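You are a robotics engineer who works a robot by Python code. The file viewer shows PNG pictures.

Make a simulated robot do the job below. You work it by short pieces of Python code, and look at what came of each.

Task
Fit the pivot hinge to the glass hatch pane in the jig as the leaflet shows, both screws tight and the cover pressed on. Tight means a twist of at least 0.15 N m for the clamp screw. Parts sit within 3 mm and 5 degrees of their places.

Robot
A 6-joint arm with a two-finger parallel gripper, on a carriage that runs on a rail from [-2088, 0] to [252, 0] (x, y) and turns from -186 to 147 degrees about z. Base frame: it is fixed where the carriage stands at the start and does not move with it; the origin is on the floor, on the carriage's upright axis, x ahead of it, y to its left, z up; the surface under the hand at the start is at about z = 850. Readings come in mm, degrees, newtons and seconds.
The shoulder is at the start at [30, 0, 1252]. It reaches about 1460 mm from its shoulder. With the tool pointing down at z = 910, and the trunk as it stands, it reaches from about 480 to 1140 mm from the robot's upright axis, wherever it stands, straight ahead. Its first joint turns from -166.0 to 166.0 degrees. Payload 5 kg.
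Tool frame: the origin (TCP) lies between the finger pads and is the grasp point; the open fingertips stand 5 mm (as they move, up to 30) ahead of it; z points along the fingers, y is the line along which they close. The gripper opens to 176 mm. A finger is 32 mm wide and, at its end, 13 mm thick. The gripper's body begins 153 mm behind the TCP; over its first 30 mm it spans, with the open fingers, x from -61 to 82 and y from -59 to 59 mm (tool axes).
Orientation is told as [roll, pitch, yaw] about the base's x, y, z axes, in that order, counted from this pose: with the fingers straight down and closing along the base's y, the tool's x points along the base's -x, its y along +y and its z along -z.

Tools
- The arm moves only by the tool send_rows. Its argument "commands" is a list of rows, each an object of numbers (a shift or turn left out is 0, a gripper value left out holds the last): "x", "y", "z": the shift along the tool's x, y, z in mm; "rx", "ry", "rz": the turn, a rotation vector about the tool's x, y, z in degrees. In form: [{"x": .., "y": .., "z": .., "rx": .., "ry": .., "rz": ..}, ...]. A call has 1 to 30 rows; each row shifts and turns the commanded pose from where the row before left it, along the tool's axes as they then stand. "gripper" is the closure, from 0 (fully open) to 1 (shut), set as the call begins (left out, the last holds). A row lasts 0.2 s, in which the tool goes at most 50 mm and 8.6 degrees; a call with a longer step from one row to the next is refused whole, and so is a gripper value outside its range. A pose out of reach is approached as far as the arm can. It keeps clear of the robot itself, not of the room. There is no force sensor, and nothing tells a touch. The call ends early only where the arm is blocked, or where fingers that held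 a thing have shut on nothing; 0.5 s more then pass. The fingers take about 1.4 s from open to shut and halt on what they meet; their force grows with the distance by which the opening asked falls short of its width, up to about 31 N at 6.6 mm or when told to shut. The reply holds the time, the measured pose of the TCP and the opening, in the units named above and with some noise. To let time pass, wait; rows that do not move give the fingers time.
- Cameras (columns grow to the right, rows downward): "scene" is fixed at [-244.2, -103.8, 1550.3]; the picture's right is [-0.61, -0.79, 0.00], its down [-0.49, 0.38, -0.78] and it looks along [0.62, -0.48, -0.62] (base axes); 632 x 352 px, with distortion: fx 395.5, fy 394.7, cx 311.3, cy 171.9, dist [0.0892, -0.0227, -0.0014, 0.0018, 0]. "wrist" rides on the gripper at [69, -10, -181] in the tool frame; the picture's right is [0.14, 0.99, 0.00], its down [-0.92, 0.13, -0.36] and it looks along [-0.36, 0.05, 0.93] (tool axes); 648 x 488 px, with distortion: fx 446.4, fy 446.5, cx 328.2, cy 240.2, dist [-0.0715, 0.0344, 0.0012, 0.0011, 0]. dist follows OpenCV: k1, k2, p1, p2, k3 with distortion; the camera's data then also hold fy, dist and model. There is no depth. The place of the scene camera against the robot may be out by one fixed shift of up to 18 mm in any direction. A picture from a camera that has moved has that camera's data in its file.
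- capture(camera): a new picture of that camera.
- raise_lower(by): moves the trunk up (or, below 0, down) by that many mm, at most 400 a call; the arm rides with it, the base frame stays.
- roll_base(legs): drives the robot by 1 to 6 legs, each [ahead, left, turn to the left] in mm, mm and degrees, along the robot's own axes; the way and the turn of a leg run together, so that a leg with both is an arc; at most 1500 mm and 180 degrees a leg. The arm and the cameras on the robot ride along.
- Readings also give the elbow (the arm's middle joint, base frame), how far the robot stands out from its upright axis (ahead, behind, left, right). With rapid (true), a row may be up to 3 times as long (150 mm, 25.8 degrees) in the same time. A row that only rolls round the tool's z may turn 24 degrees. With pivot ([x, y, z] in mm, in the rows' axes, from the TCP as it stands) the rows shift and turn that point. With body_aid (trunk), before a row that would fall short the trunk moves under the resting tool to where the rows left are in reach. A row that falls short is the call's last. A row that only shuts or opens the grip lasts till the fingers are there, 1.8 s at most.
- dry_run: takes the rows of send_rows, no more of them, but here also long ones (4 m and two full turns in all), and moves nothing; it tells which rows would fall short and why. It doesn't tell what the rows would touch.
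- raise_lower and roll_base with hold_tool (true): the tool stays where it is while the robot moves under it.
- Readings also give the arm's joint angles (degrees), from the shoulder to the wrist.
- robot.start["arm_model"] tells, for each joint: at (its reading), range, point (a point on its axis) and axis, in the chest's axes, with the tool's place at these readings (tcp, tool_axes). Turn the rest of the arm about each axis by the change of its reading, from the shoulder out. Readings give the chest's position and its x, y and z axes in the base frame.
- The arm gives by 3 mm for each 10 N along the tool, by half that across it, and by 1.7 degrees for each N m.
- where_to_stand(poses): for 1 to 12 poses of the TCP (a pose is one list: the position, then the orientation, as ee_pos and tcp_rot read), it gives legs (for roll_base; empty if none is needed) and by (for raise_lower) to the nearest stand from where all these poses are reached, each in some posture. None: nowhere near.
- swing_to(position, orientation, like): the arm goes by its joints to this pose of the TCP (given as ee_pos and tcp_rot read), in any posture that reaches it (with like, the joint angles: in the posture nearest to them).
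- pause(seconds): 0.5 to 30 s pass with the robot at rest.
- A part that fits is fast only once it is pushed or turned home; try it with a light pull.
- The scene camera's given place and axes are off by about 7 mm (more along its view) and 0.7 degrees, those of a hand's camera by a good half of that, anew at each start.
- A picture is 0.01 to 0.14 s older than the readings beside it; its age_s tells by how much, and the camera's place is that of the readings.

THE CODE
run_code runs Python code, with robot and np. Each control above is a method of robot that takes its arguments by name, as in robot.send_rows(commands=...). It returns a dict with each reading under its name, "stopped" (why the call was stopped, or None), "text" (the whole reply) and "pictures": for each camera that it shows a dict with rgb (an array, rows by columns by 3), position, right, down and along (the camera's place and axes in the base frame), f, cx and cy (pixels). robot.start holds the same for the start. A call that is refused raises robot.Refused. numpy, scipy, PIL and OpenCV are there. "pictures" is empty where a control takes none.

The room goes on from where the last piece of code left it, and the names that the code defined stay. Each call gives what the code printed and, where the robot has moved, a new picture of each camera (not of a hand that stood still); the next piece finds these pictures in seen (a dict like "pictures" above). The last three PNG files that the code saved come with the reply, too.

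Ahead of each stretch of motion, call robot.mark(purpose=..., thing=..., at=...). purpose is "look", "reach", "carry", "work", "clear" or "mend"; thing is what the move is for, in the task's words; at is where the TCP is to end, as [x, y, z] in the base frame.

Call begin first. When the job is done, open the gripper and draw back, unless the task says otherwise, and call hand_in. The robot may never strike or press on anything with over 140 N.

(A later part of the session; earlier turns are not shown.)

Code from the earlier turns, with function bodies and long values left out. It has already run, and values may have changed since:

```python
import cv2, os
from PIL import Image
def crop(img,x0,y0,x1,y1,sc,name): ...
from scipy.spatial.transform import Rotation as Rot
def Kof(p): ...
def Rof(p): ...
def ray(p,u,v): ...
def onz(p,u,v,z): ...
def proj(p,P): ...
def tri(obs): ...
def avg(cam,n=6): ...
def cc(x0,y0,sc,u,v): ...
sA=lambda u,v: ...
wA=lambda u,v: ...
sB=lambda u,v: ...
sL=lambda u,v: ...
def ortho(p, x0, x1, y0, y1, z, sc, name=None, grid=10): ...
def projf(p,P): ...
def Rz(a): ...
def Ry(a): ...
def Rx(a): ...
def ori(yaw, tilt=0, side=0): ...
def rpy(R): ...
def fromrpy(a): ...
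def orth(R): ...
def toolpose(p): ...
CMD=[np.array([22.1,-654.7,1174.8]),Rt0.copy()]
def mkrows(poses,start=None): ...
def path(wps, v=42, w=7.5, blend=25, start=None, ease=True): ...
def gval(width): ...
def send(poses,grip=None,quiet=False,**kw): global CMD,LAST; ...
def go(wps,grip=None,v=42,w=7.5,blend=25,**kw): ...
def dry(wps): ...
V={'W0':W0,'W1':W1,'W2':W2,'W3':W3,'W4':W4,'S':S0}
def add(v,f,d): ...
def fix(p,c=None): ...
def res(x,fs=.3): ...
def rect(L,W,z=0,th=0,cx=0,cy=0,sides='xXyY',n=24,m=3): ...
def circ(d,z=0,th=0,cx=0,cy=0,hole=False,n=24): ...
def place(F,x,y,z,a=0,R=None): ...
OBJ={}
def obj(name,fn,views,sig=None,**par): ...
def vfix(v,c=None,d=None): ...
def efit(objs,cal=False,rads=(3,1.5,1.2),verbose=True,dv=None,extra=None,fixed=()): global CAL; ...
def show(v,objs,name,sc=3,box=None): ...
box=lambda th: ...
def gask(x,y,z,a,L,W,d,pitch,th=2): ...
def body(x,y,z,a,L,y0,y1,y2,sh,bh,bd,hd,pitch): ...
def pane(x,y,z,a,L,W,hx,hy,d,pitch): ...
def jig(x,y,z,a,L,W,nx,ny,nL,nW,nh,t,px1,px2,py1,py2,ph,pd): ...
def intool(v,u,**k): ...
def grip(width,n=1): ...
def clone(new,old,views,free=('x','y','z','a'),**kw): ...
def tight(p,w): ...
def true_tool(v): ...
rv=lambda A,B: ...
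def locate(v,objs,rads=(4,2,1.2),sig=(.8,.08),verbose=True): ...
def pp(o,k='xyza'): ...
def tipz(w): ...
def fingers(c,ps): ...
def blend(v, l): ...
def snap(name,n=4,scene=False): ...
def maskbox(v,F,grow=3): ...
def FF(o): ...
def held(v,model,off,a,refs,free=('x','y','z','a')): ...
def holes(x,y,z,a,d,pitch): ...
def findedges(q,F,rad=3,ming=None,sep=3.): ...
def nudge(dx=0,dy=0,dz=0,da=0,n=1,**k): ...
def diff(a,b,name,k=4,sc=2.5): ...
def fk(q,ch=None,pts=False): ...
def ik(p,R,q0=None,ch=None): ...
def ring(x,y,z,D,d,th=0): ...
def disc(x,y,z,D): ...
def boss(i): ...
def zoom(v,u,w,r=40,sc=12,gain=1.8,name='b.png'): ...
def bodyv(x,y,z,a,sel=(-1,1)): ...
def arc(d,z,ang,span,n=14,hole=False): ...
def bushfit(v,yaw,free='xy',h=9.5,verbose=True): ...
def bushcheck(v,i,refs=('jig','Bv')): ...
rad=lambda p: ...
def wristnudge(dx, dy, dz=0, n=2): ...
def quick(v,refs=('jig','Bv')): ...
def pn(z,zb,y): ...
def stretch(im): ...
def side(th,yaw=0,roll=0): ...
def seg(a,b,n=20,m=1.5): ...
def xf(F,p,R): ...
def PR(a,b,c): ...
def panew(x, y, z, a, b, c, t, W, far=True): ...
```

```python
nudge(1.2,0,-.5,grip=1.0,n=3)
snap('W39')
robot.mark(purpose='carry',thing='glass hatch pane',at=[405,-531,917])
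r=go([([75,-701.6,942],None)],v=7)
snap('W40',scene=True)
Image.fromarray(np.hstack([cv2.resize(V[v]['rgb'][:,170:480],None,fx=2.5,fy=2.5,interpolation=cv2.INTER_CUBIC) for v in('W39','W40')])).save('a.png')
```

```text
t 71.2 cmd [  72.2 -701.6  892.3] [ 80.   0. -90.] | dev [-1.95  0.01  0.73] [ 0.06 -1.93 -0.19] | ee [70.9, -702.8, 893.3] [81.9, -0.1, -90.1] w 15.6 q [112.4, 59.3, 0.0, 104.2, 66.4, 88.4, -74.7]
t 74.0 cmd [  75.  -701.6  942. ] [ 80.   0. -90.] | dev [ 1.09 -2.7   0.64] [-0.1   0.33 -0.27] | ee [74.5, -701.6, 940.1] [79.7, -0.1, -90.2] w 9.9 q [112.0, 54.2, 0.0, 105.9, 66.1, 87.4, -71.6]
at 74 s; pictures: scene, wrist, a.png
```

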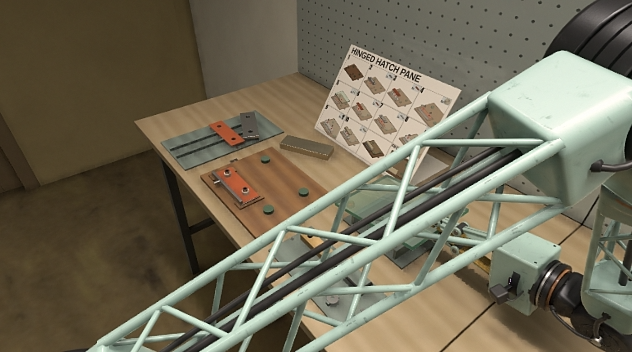

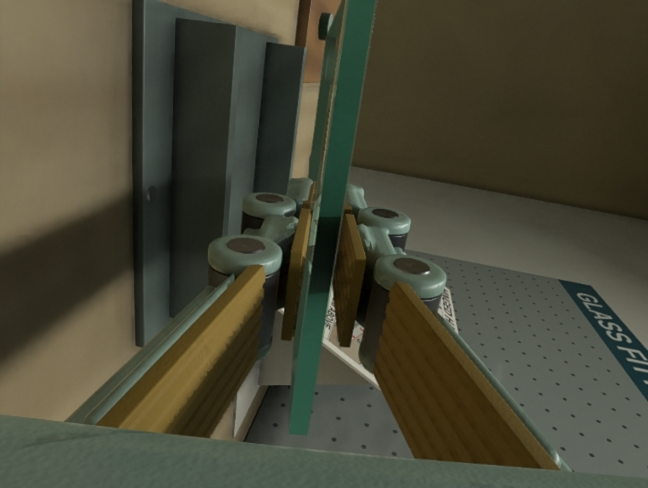

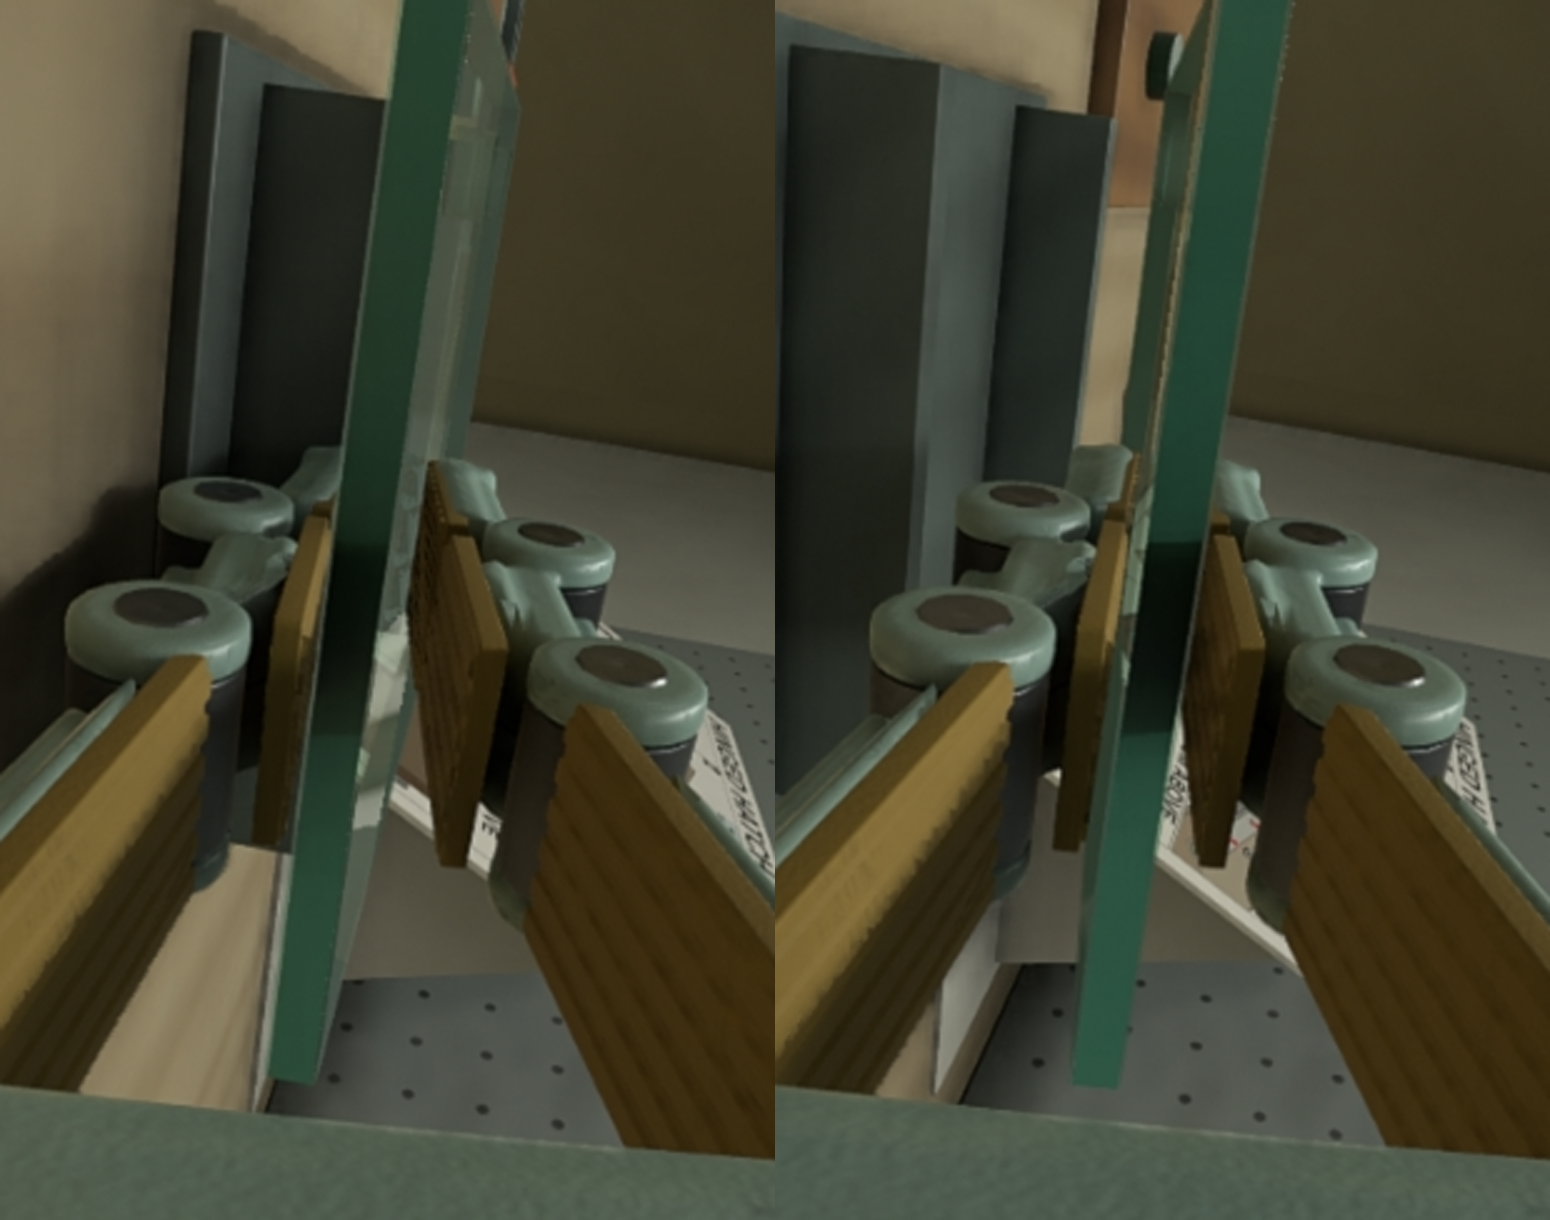

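```python
def paneb(x,y,z,a,b,c,t,W):
    h=t/2;w=W/2
    F=[seg([0,-w,h],[0,w,h],40),seg([0,-w,-h],[0,w,-h],40),seg([0,-w,-h],[0,-w,h],14)]
    F+=[seg([10,94.7,-4.7],[250,94.7,-4.7],24),seg([249.5,w,-5],[249.5,-w,-5],30),seg([20,-94.5,-5],[250,-94.5,-5],24)]
    return xf(F,[x,y,z],PR(a,b,c))
obj('P',panew,['W37'],sig=dict(x=0),x=47.6,y=-702,z=890,a=0,b=0,c=0,t=9.2,W=189.4);efit(['P'],rads=(1.2,1))
V['W40']['mask'][:]=0;V['W40']['mask'][176:262]=1;V['W40']['mask'][440:]=1
obj('P',paneb,['W40'],sig=dict(W=0,t=.2,x=2,y=1,a=.5),x=51,y=-701.6,z=946.8,a=0,b=12.3,c=0,t=9.2,W=189.4);efit(['P'],rads=(5,3,1.5,1))
p,R=true_tool('W40');print(p,R.T@(pp('P','xyz')-p))
a=show('W40',['P'],None,3,(250,0,400,450));b=show('SW40',['P'],None,9,(330,140,480,290))
Image.fromarray(np.hstack([a,b])).save('a.png')
crop(np.clip(V['W40']['rgbf']*2,0,255).astype(np.uint8),300,0,380,120,12,'b.png')
```

```text
P {'x': 47.6, 'y': -701.41, 'z': 890.19, 'a': 0.0, 'b': 0.04, 'c': -0.06, 't': 9.39, 'W': 189.18} {'W37': (126, 0.12)}
P {'x': 52.01, 'y': -701.01, 'z': 946.93, 'a': -0.11, 'b': 11.8, 'c': -0.05, 't': 9.17, 'W': 189.4} {'W40': (119, 0.13)}
[  75.3  -702.95  941.37] [  1.83   1.31 -23.91]
at 74 s; pictures: a.png, b.png
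```

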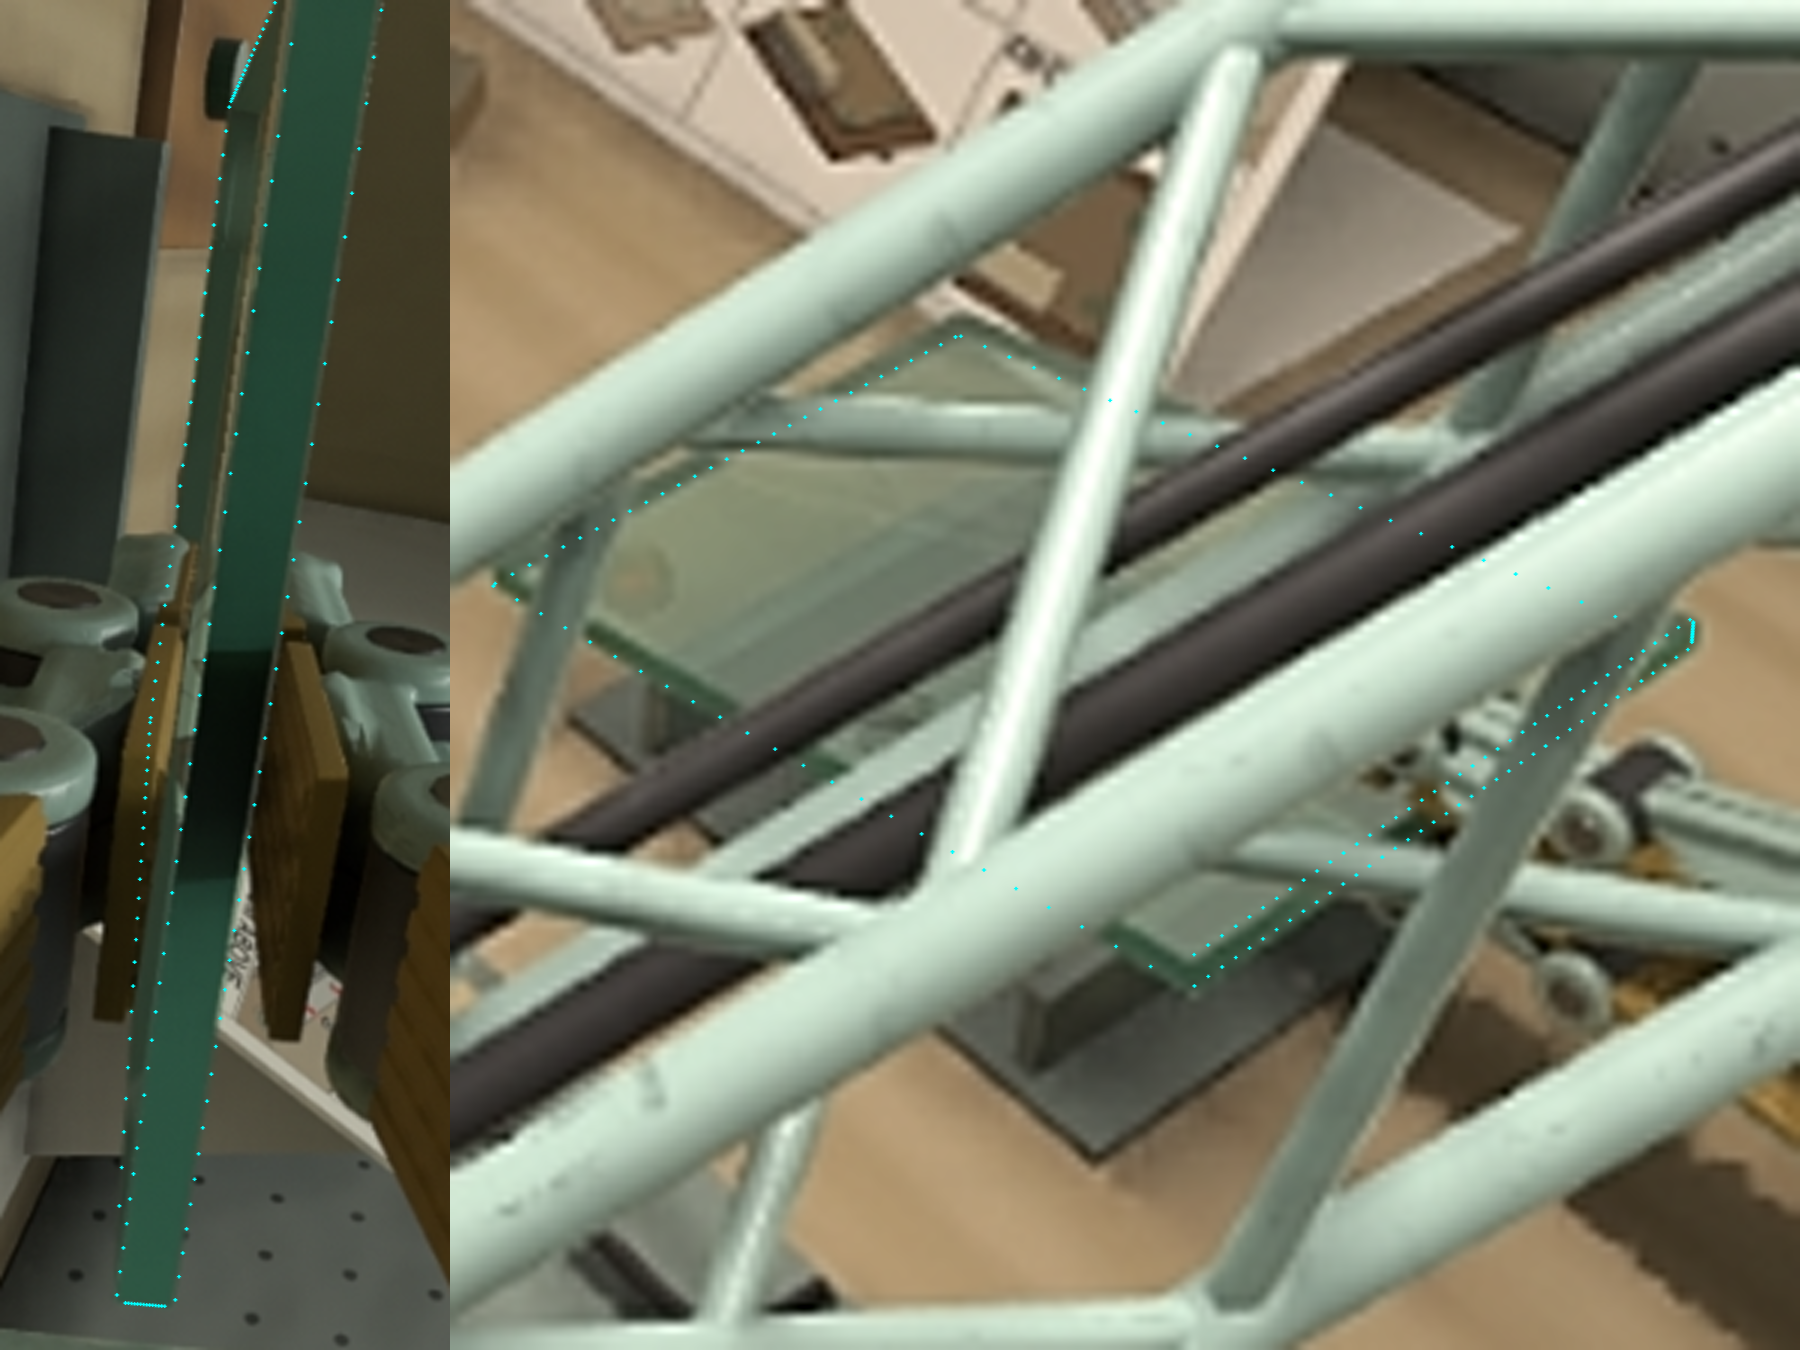

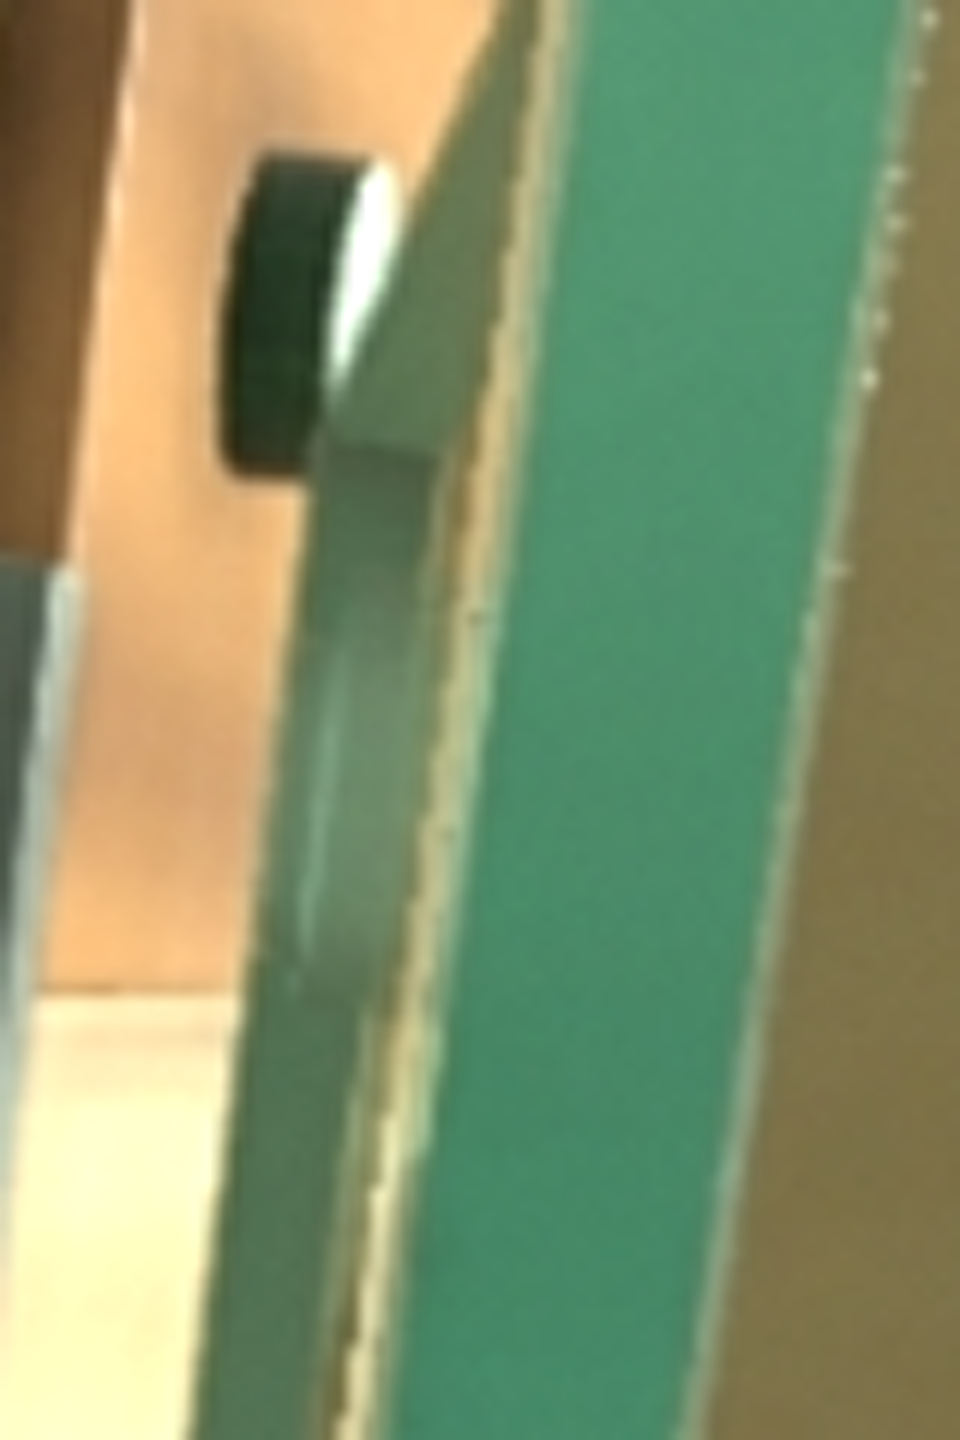

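```python
def panepose():
    d=OBJ['P']['par'];return pp('P','xyz'),PR(d['a'],d['b'],d['c'])
def rel(v):
    p,R=true_tool(v);a,A=panepose();return R.T@(a-p),R.T@A
PIN=rel('W40')
def setP(p,R,views,fn=None,sig=None):
    a=p+R@PIN[0];e=Rot.from_matrix(R@PIN[1]).as_euler('ZYX',degrees=True)
    obj('P',fn or paneb,views,sig=sig or dict(W=0,t=0,x=1,y=.7,a=.3),x=a[0],y=a[1],z=a[2],a=e[0],b=e[1],c=e[2],t=9.2,W=189.4)
def report():
    a,A=panepose();print('hole1',a+A@[218,70,-5],'hole2',a+A@[118,70,-5],'far corner',a+A@[250,95,-5],'near bottom',a+A@[0,0,-5])
Rp=side(10,.1);tg=np.array([597.2,-461.3,895])-Rp@(PIN[0]+PIN[1]@[218,70,-5])+[0,1.2,.8];print(tg)
r=go([([85,-697,956],None),([tg[0],tg[1],956],Rp),(tg,None)],v=22,blend=10)
snap('W41',scene=True)
crop(V['W41']['rgb'],0,0,648,488,2.5,'a.png');crop(V['SW41']['rgb'],180,120,370,260,8,'b.png');diff('W40','W41','c.png',2,1.5)
```

```text
[ 408.19 -532.86  938.57]
t 78.8 cmd [ 408.19 -532.86  938.57] [ 80.   -0.  -89.9] | dev [-1.01 -1.04 -1.16] [0.13 0.06 0.27] | ee [408.3, -532.4, 938.8] [79.9, 0.2, -89.6] w 9.9 q [84.7, 49.8, 0.0, 134.1, 95.6, 80.2, -93.8]
at 79 s; pictures: scene, wrist, a.png, b.png, c.png
```

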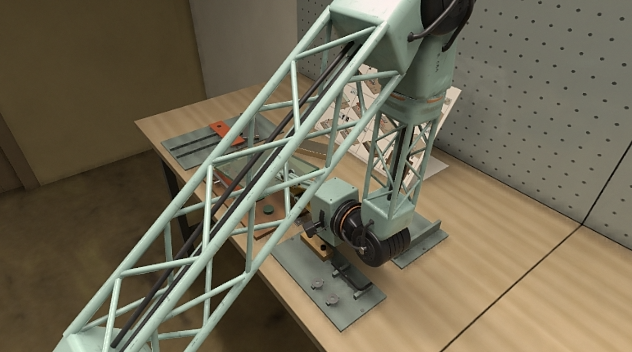

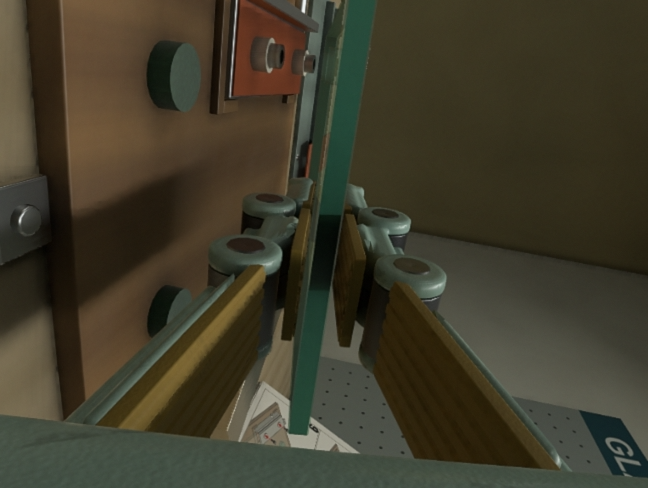

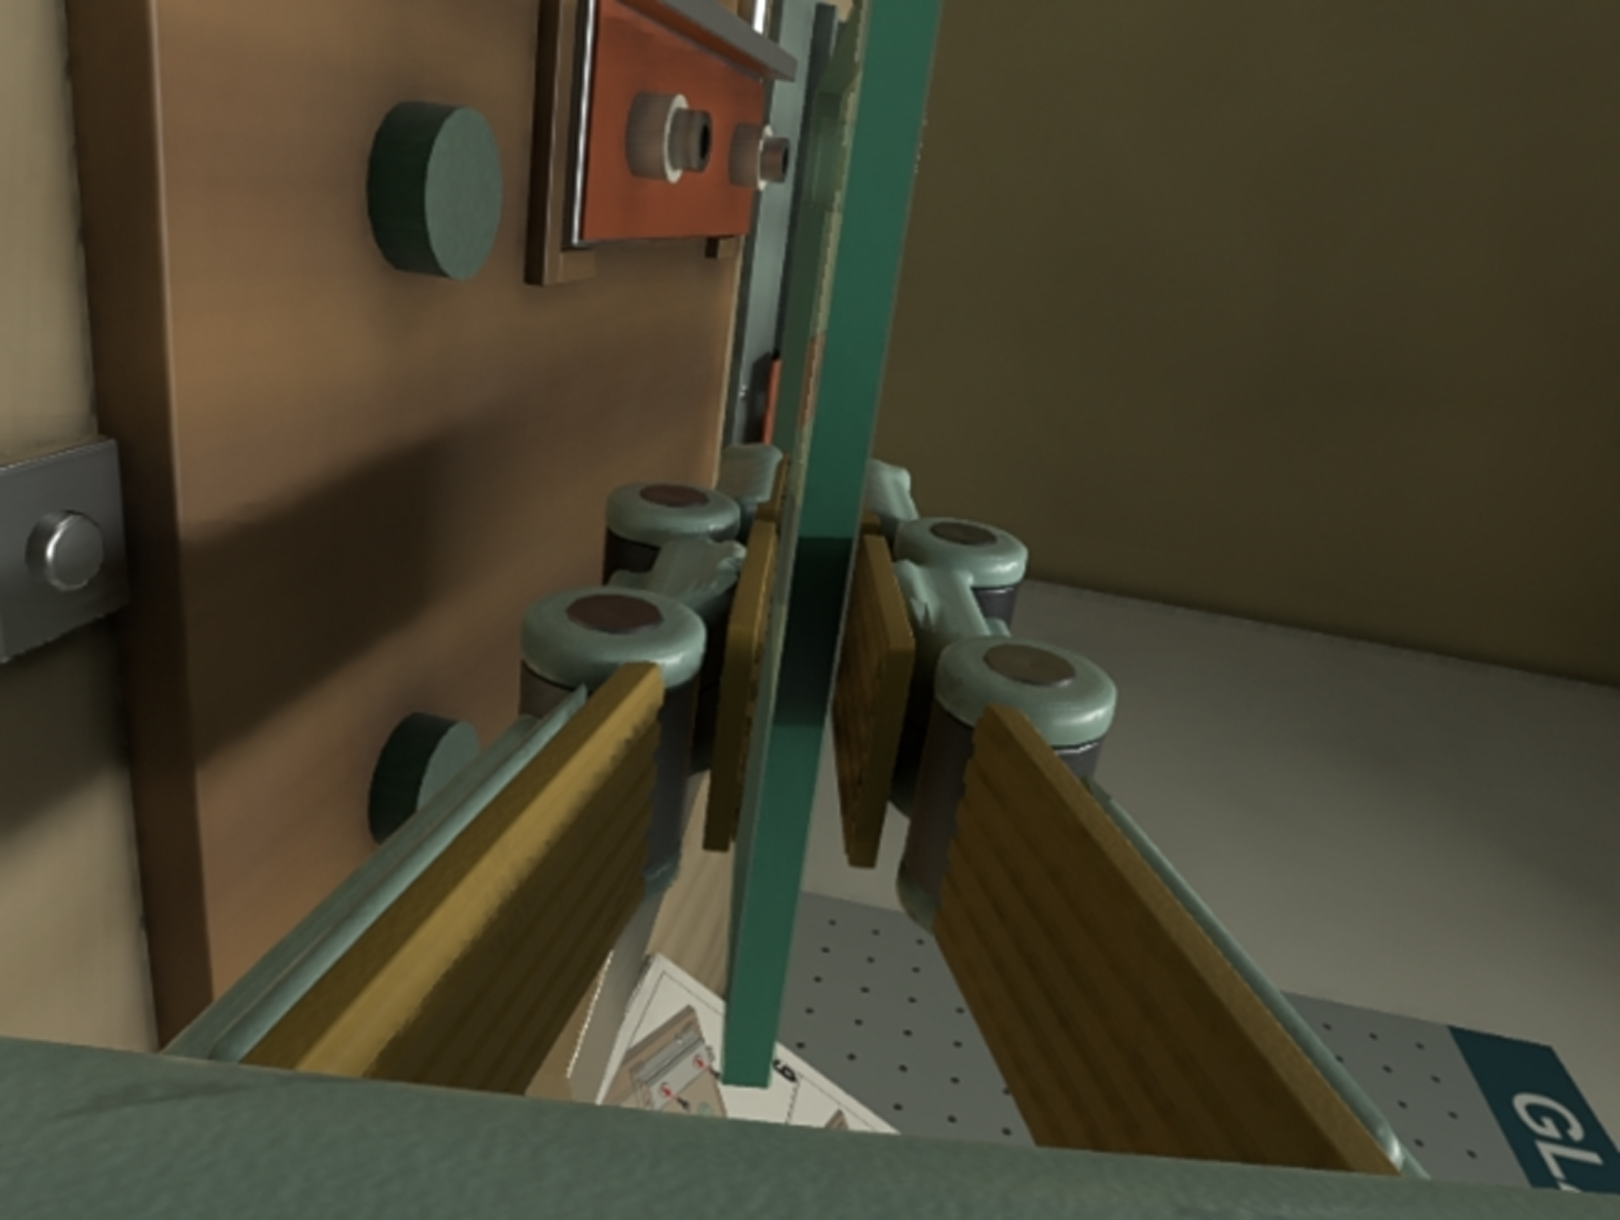

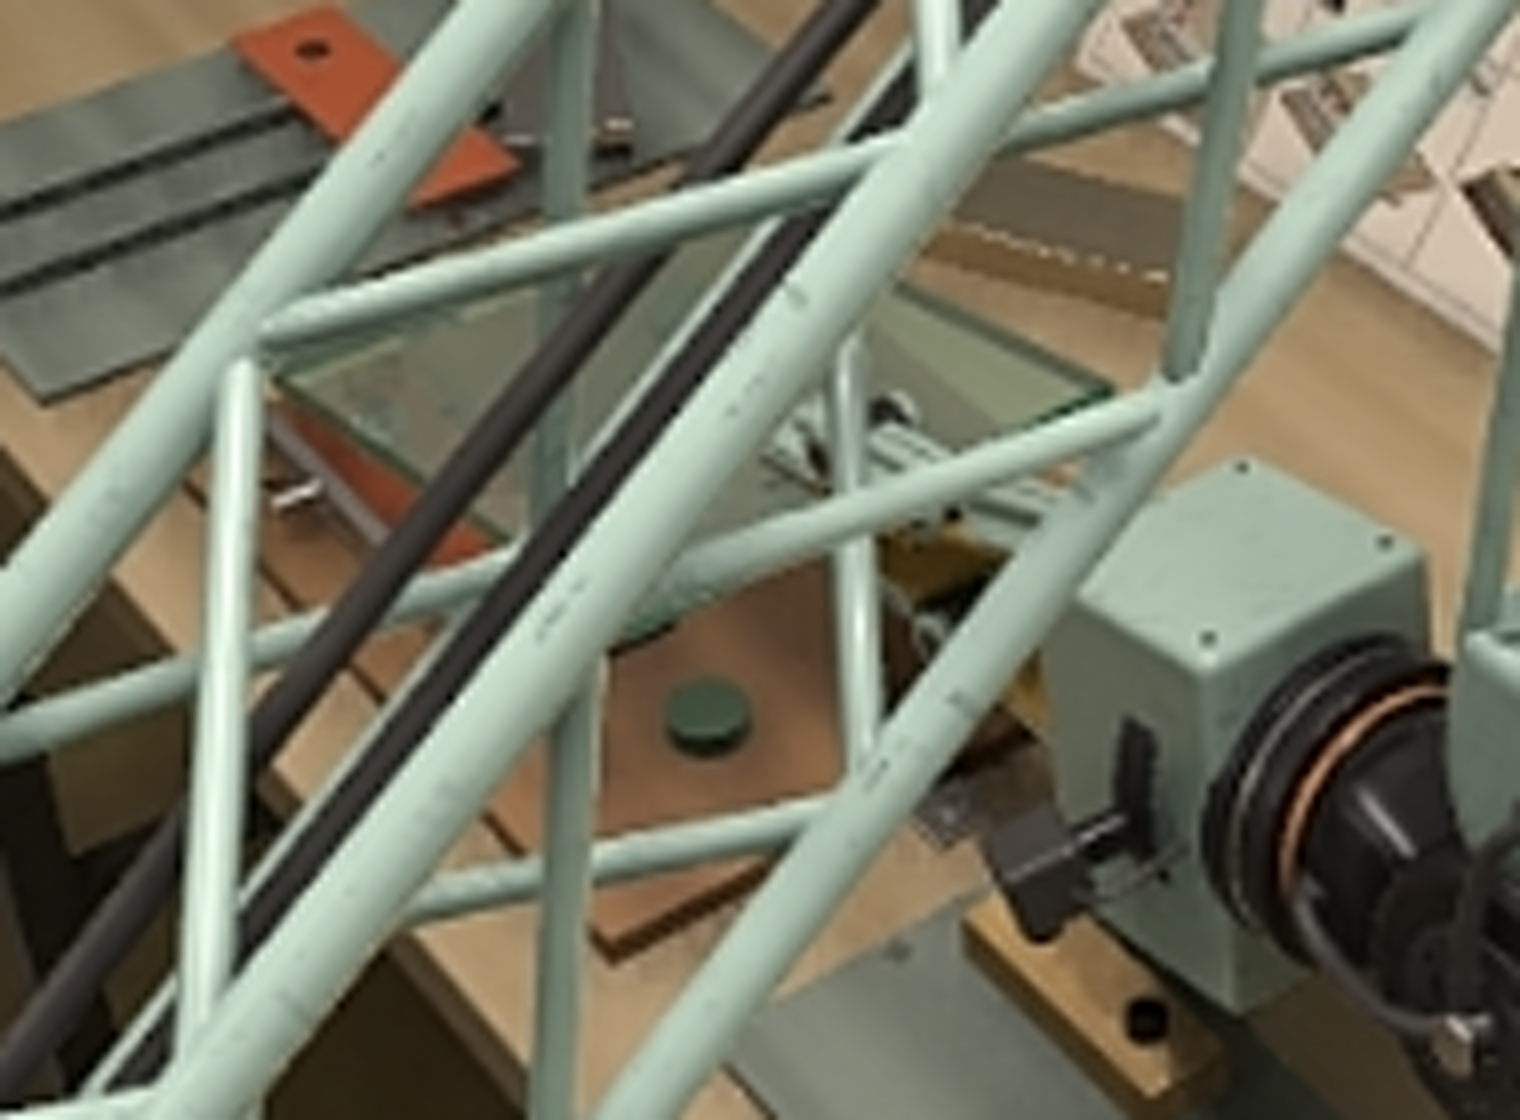

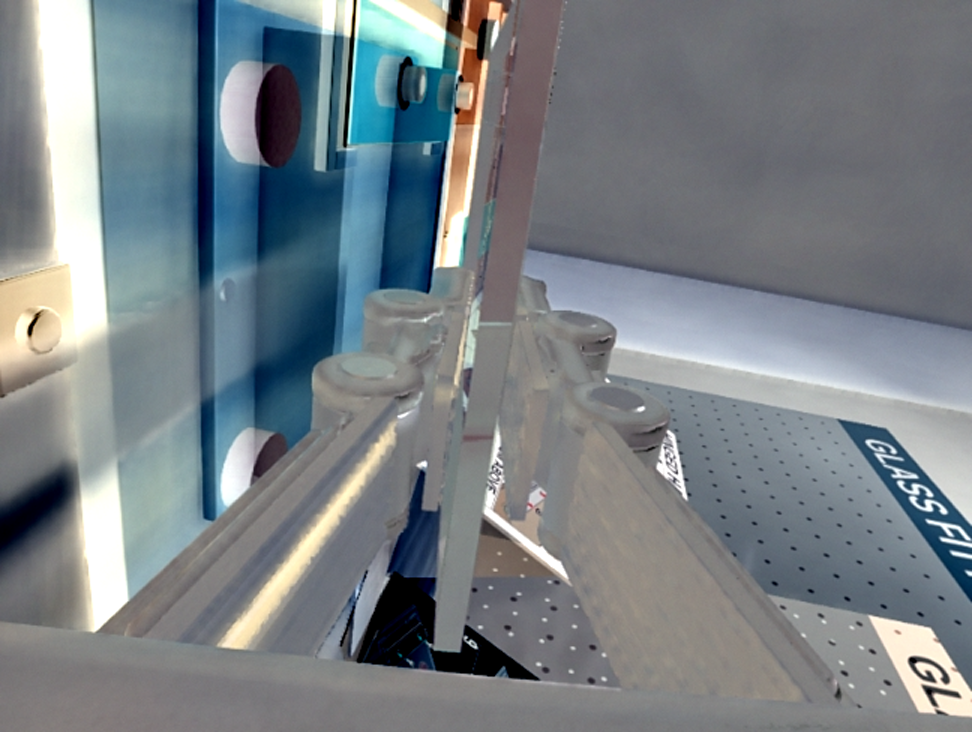

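```python
def cyl(x,y,z0,z1,d,n=6,ang=0):
    s,c=np.sin(np.radians(ang)),np.cos(np.radians(ang))
    return [seg([x-k*s*d/2,y+k*c*d/2,z0],[x-k*s*d/2,y+k*c*d/2,z1],n,1.2) for k in(-1,1)]
def jigside(x,y,z):
    F=[seg([-155,-120,0],[-155,100,0],40),place([circ(27.9,10.6,0,-95,50,n=36)],0,0,0),place([arc(27.9,0,180,70)],-95,50,0),place([circ(27.9,10.6,0,-95,-65,n=36)],0,0,0),place([arc(27.9,0,145,70)],-95,-65,0)]+cyl(-95,50,0,10.6,27.9,8,-4)+cyl(-95,-65,0,10.6,27.9,8,-31)[1:]
    return xf(F,[x,y,z],np.eye(3))
obj('js',jigside,[],**dict(zip('xyz',pp('jig'))))
def post(x,y,z): return xf(cyl(0,0,-9.5,0,20)+cyl(0,0,1.5,6.4,14,4)+[place([arc(20,-9.5,180,70),arc(20,0,180,70),circ(14,6.4)],0,0,0)],[x,y,z],np.eye(3))
def paneb(x,y,z,a,b,c,t,W):
    h=t/2;w=W/2
    F=[seg([0,-w,h],[0,w,h],40),seg([0,-w,-h],[0,w,-h],40),seg([0,-w,-h],[0,-w,h],14),seg([249.7,94.7,-h],[249.7,94.7,h],14)]
    F+=[seg([100,94.7,-4.7],[250,94.7,-4.7],24),seg([249.5,w,-5],[249.5,-w,-5],30),seg([20,-94.5,-5],[250,-94.5,-5],24)]
    return xf(F,[x,y,z],PR(a,b,c))
def panecheck(v,fn=None,rads=(3,1.5,1),sig=None,init=None):
    locate(v,['js'])
    for n,c in(('po2',(496.6,-461.5)),('po1',(596.3,-461.25))):
        obj(n,post,[v],sig=dict(x=.05),x=c[0],y=c[1],z=880.1);efit([n],rads=(2,1),verbose=False);print(n,pp(n,'xyz'))
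    m=V[v]['mask'];k=np.zeros_like(m);k[176:262]=1;k[440:]=1;V[v]['mask']=k
    setP(*true_tool(v),[v],fn,sig)
    if init: OBJ['P']['par'].update(init);OBJ['P']['p0'].update(init)
    efit(['P'],rads=rads);V[v]['mask']=m;report();print('in hand',rel(v)[0],'true-cmd',true_tool(v)[0]-CMD[0])
    show(v,['P','js','po1','po2'],'a.png',2.5,(0,0,500,460));show(v,['P','po1','po2'],'b.png',9,(230,0,390,110))
panecheck('W41')
show('SW41',['P'],'c.png',9,(200,135,330,215));
```

```text
locate W41 [-1.8  -0.48 -0.81  0.03  0.03 -0.05] {'js': (86, 0.21)} tool [ 405.87 -533.77  937.15] [ 79.9    0.18 -89.67]
po2 [ 496.6  -461.56  879.69]
po1 [ 596.3  -461.46  879.58]
P {'x': 383.38, 'y': -532.24, 'z': 942.6, 'a': 0.15, 'b': 11.69, 'c': 0.14, 't': 9.2, 'W': 189.4} {'W41': (125, 0.12)}
hole1 [ 595.69 -461.66  893.69] hole2 [ 497.77 -461.92  913.96] far corner [ 626.97 -436.58  887.27] near bottom [ 382.36 -532.23  937.7 ]
in hand [  1.68   1.41 -23.09] true-cmd [-2.32 -0.91 -1.42]
at 79 s; pictures: a.png, b.png, c.png
```

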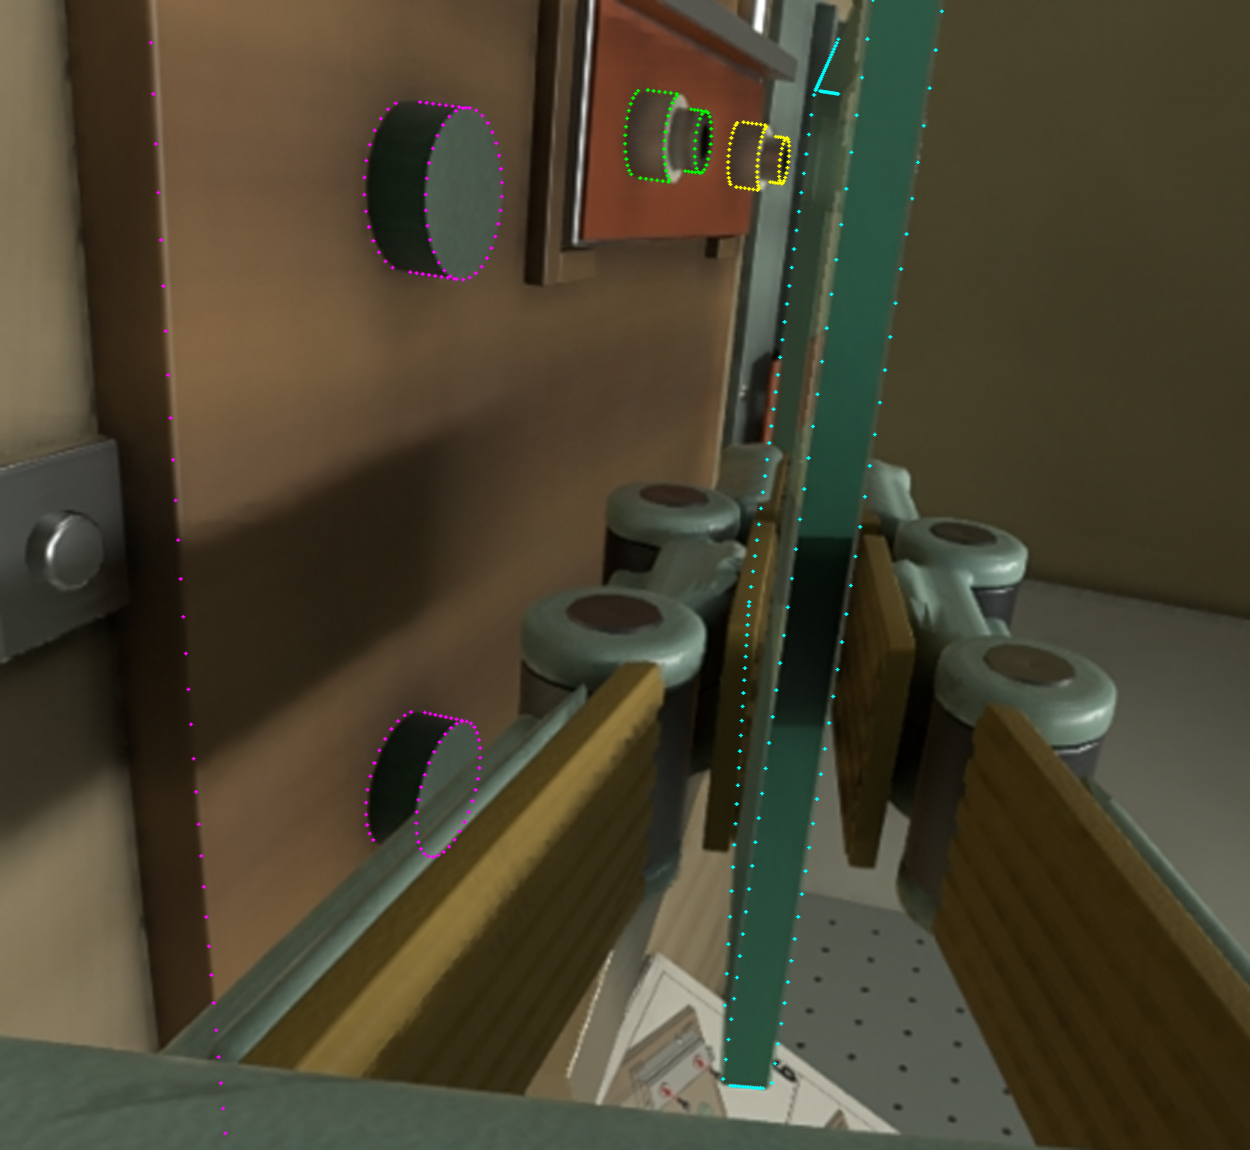

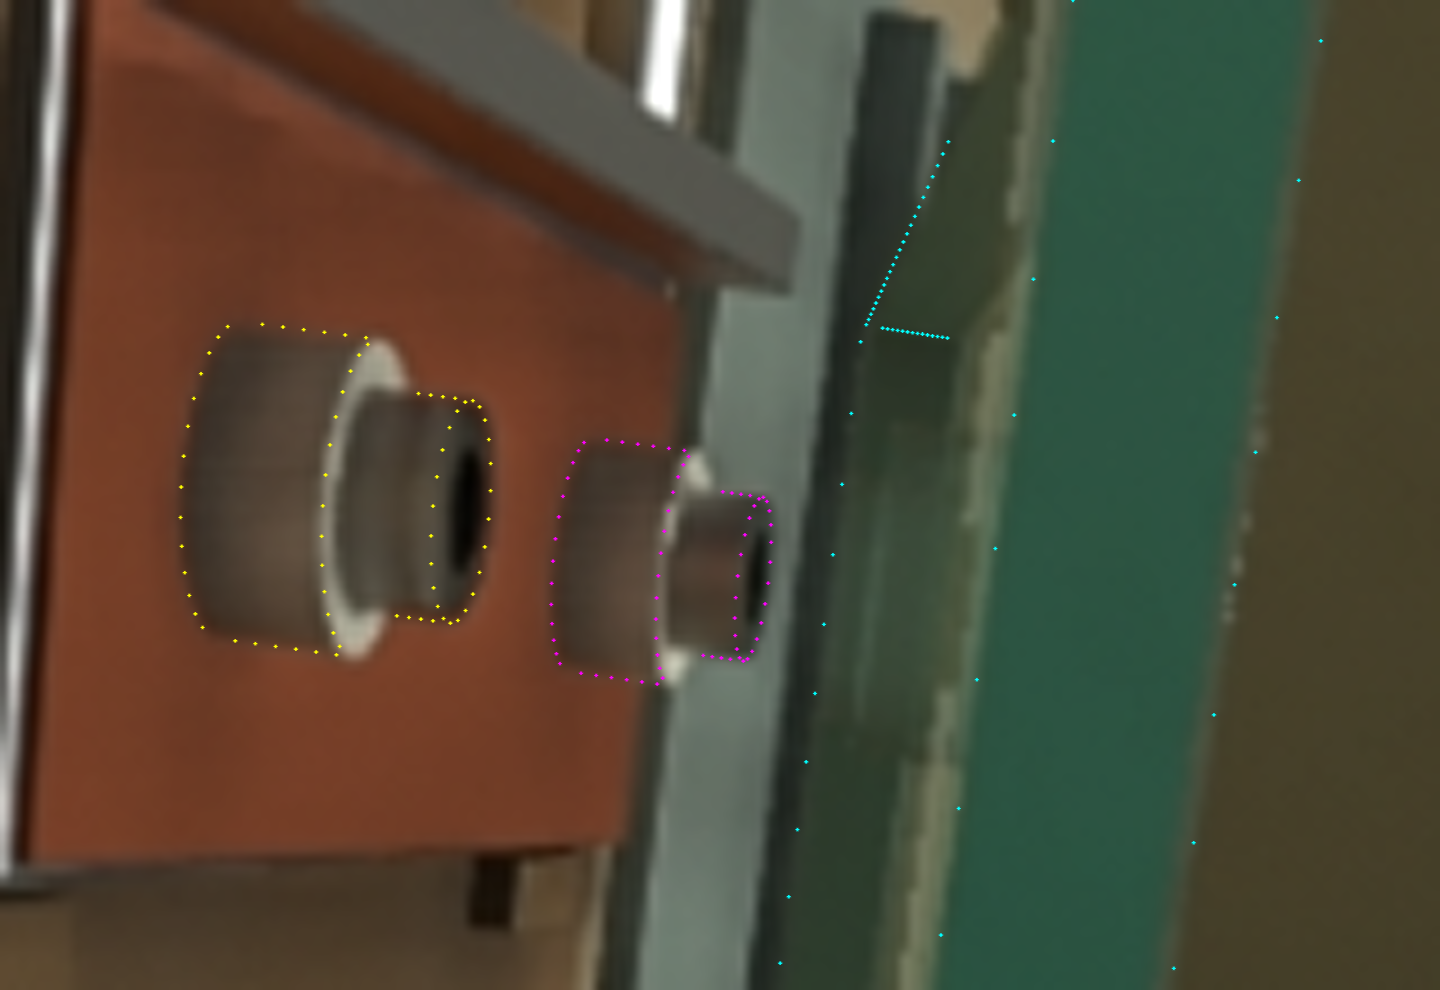

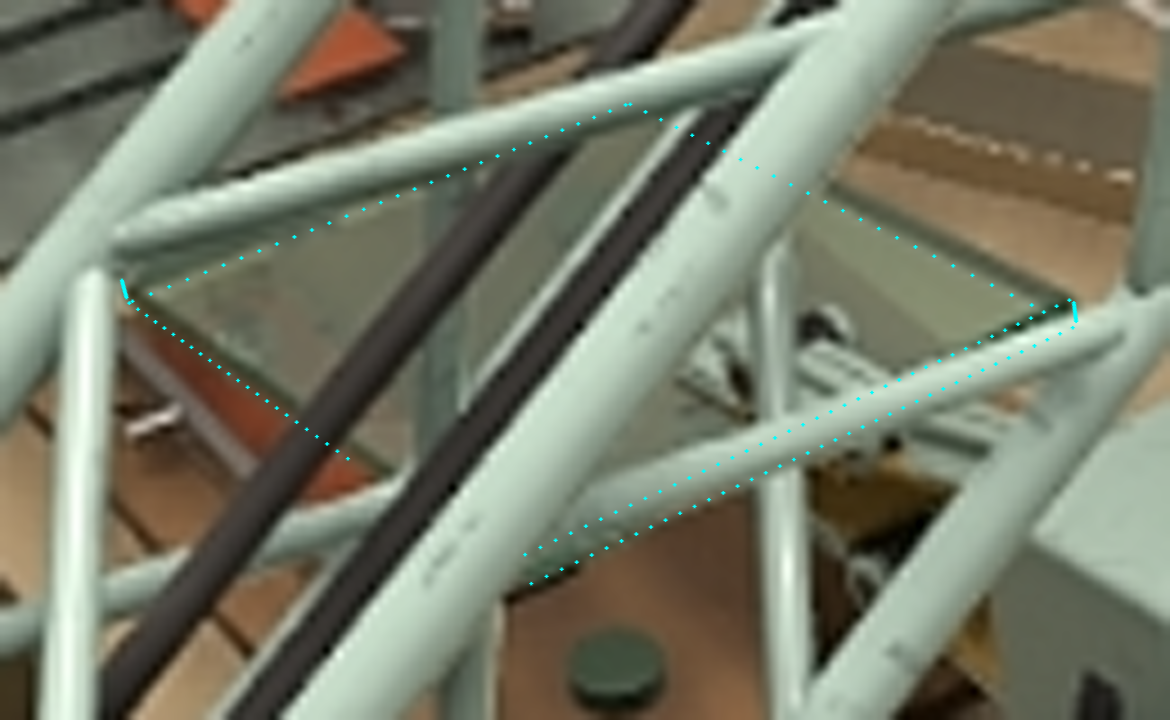

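```python
r=go([(CMD[0]+[.7,.2,-10],None)],v=5)
snap('W42',scene=True);panecheck('W42')
```

```text
t 80.1 cmd [ 408.89 -532.66  928.57] [ 80.   -0.  -89.9] | dev [-1.63 -1.75 -0.29] [ 0.17 -0.01  0.07] | ee [407.5, -534.0, 927.5] [79.9, 0.2, -89.8] w 9.9 q [84.7, 51.0, 0.0, 134.0, 96.0, 80.4, -94.9]
locate W42 [-1.73  0.26 -1.   -0.    0.02  0.01] {'js': (84, 0.14)} tool [ 405.65 -533.91  926.81] [ 79.95   0.17 -89.8 ]
po2 [ 496.6  -461.2   879.71]
po1 [ 596.3  -460.71  879.59]
P {'x': 382.98, 'y': -532.03, 'z': 932.24, 'a': -0.06, 'b': 11.59, 'c': 0.12, 't': 9.2, 'W': 189.4} {'W42': (124, 0.14)}
hole1 [ 595.64 -462.24  883.7 ] hole2 [ 497.67 -462.14  903.79] far corner [ 627.02 -437.27  877.32] near bottom [ 381.98 -532.02  927.34]
in hand [  1.97   1.39 -23.27] true-cmd [-3.23 -1.25 -1.76]
at 80 s; pictures: scene, wrist, a.png, b.png
```

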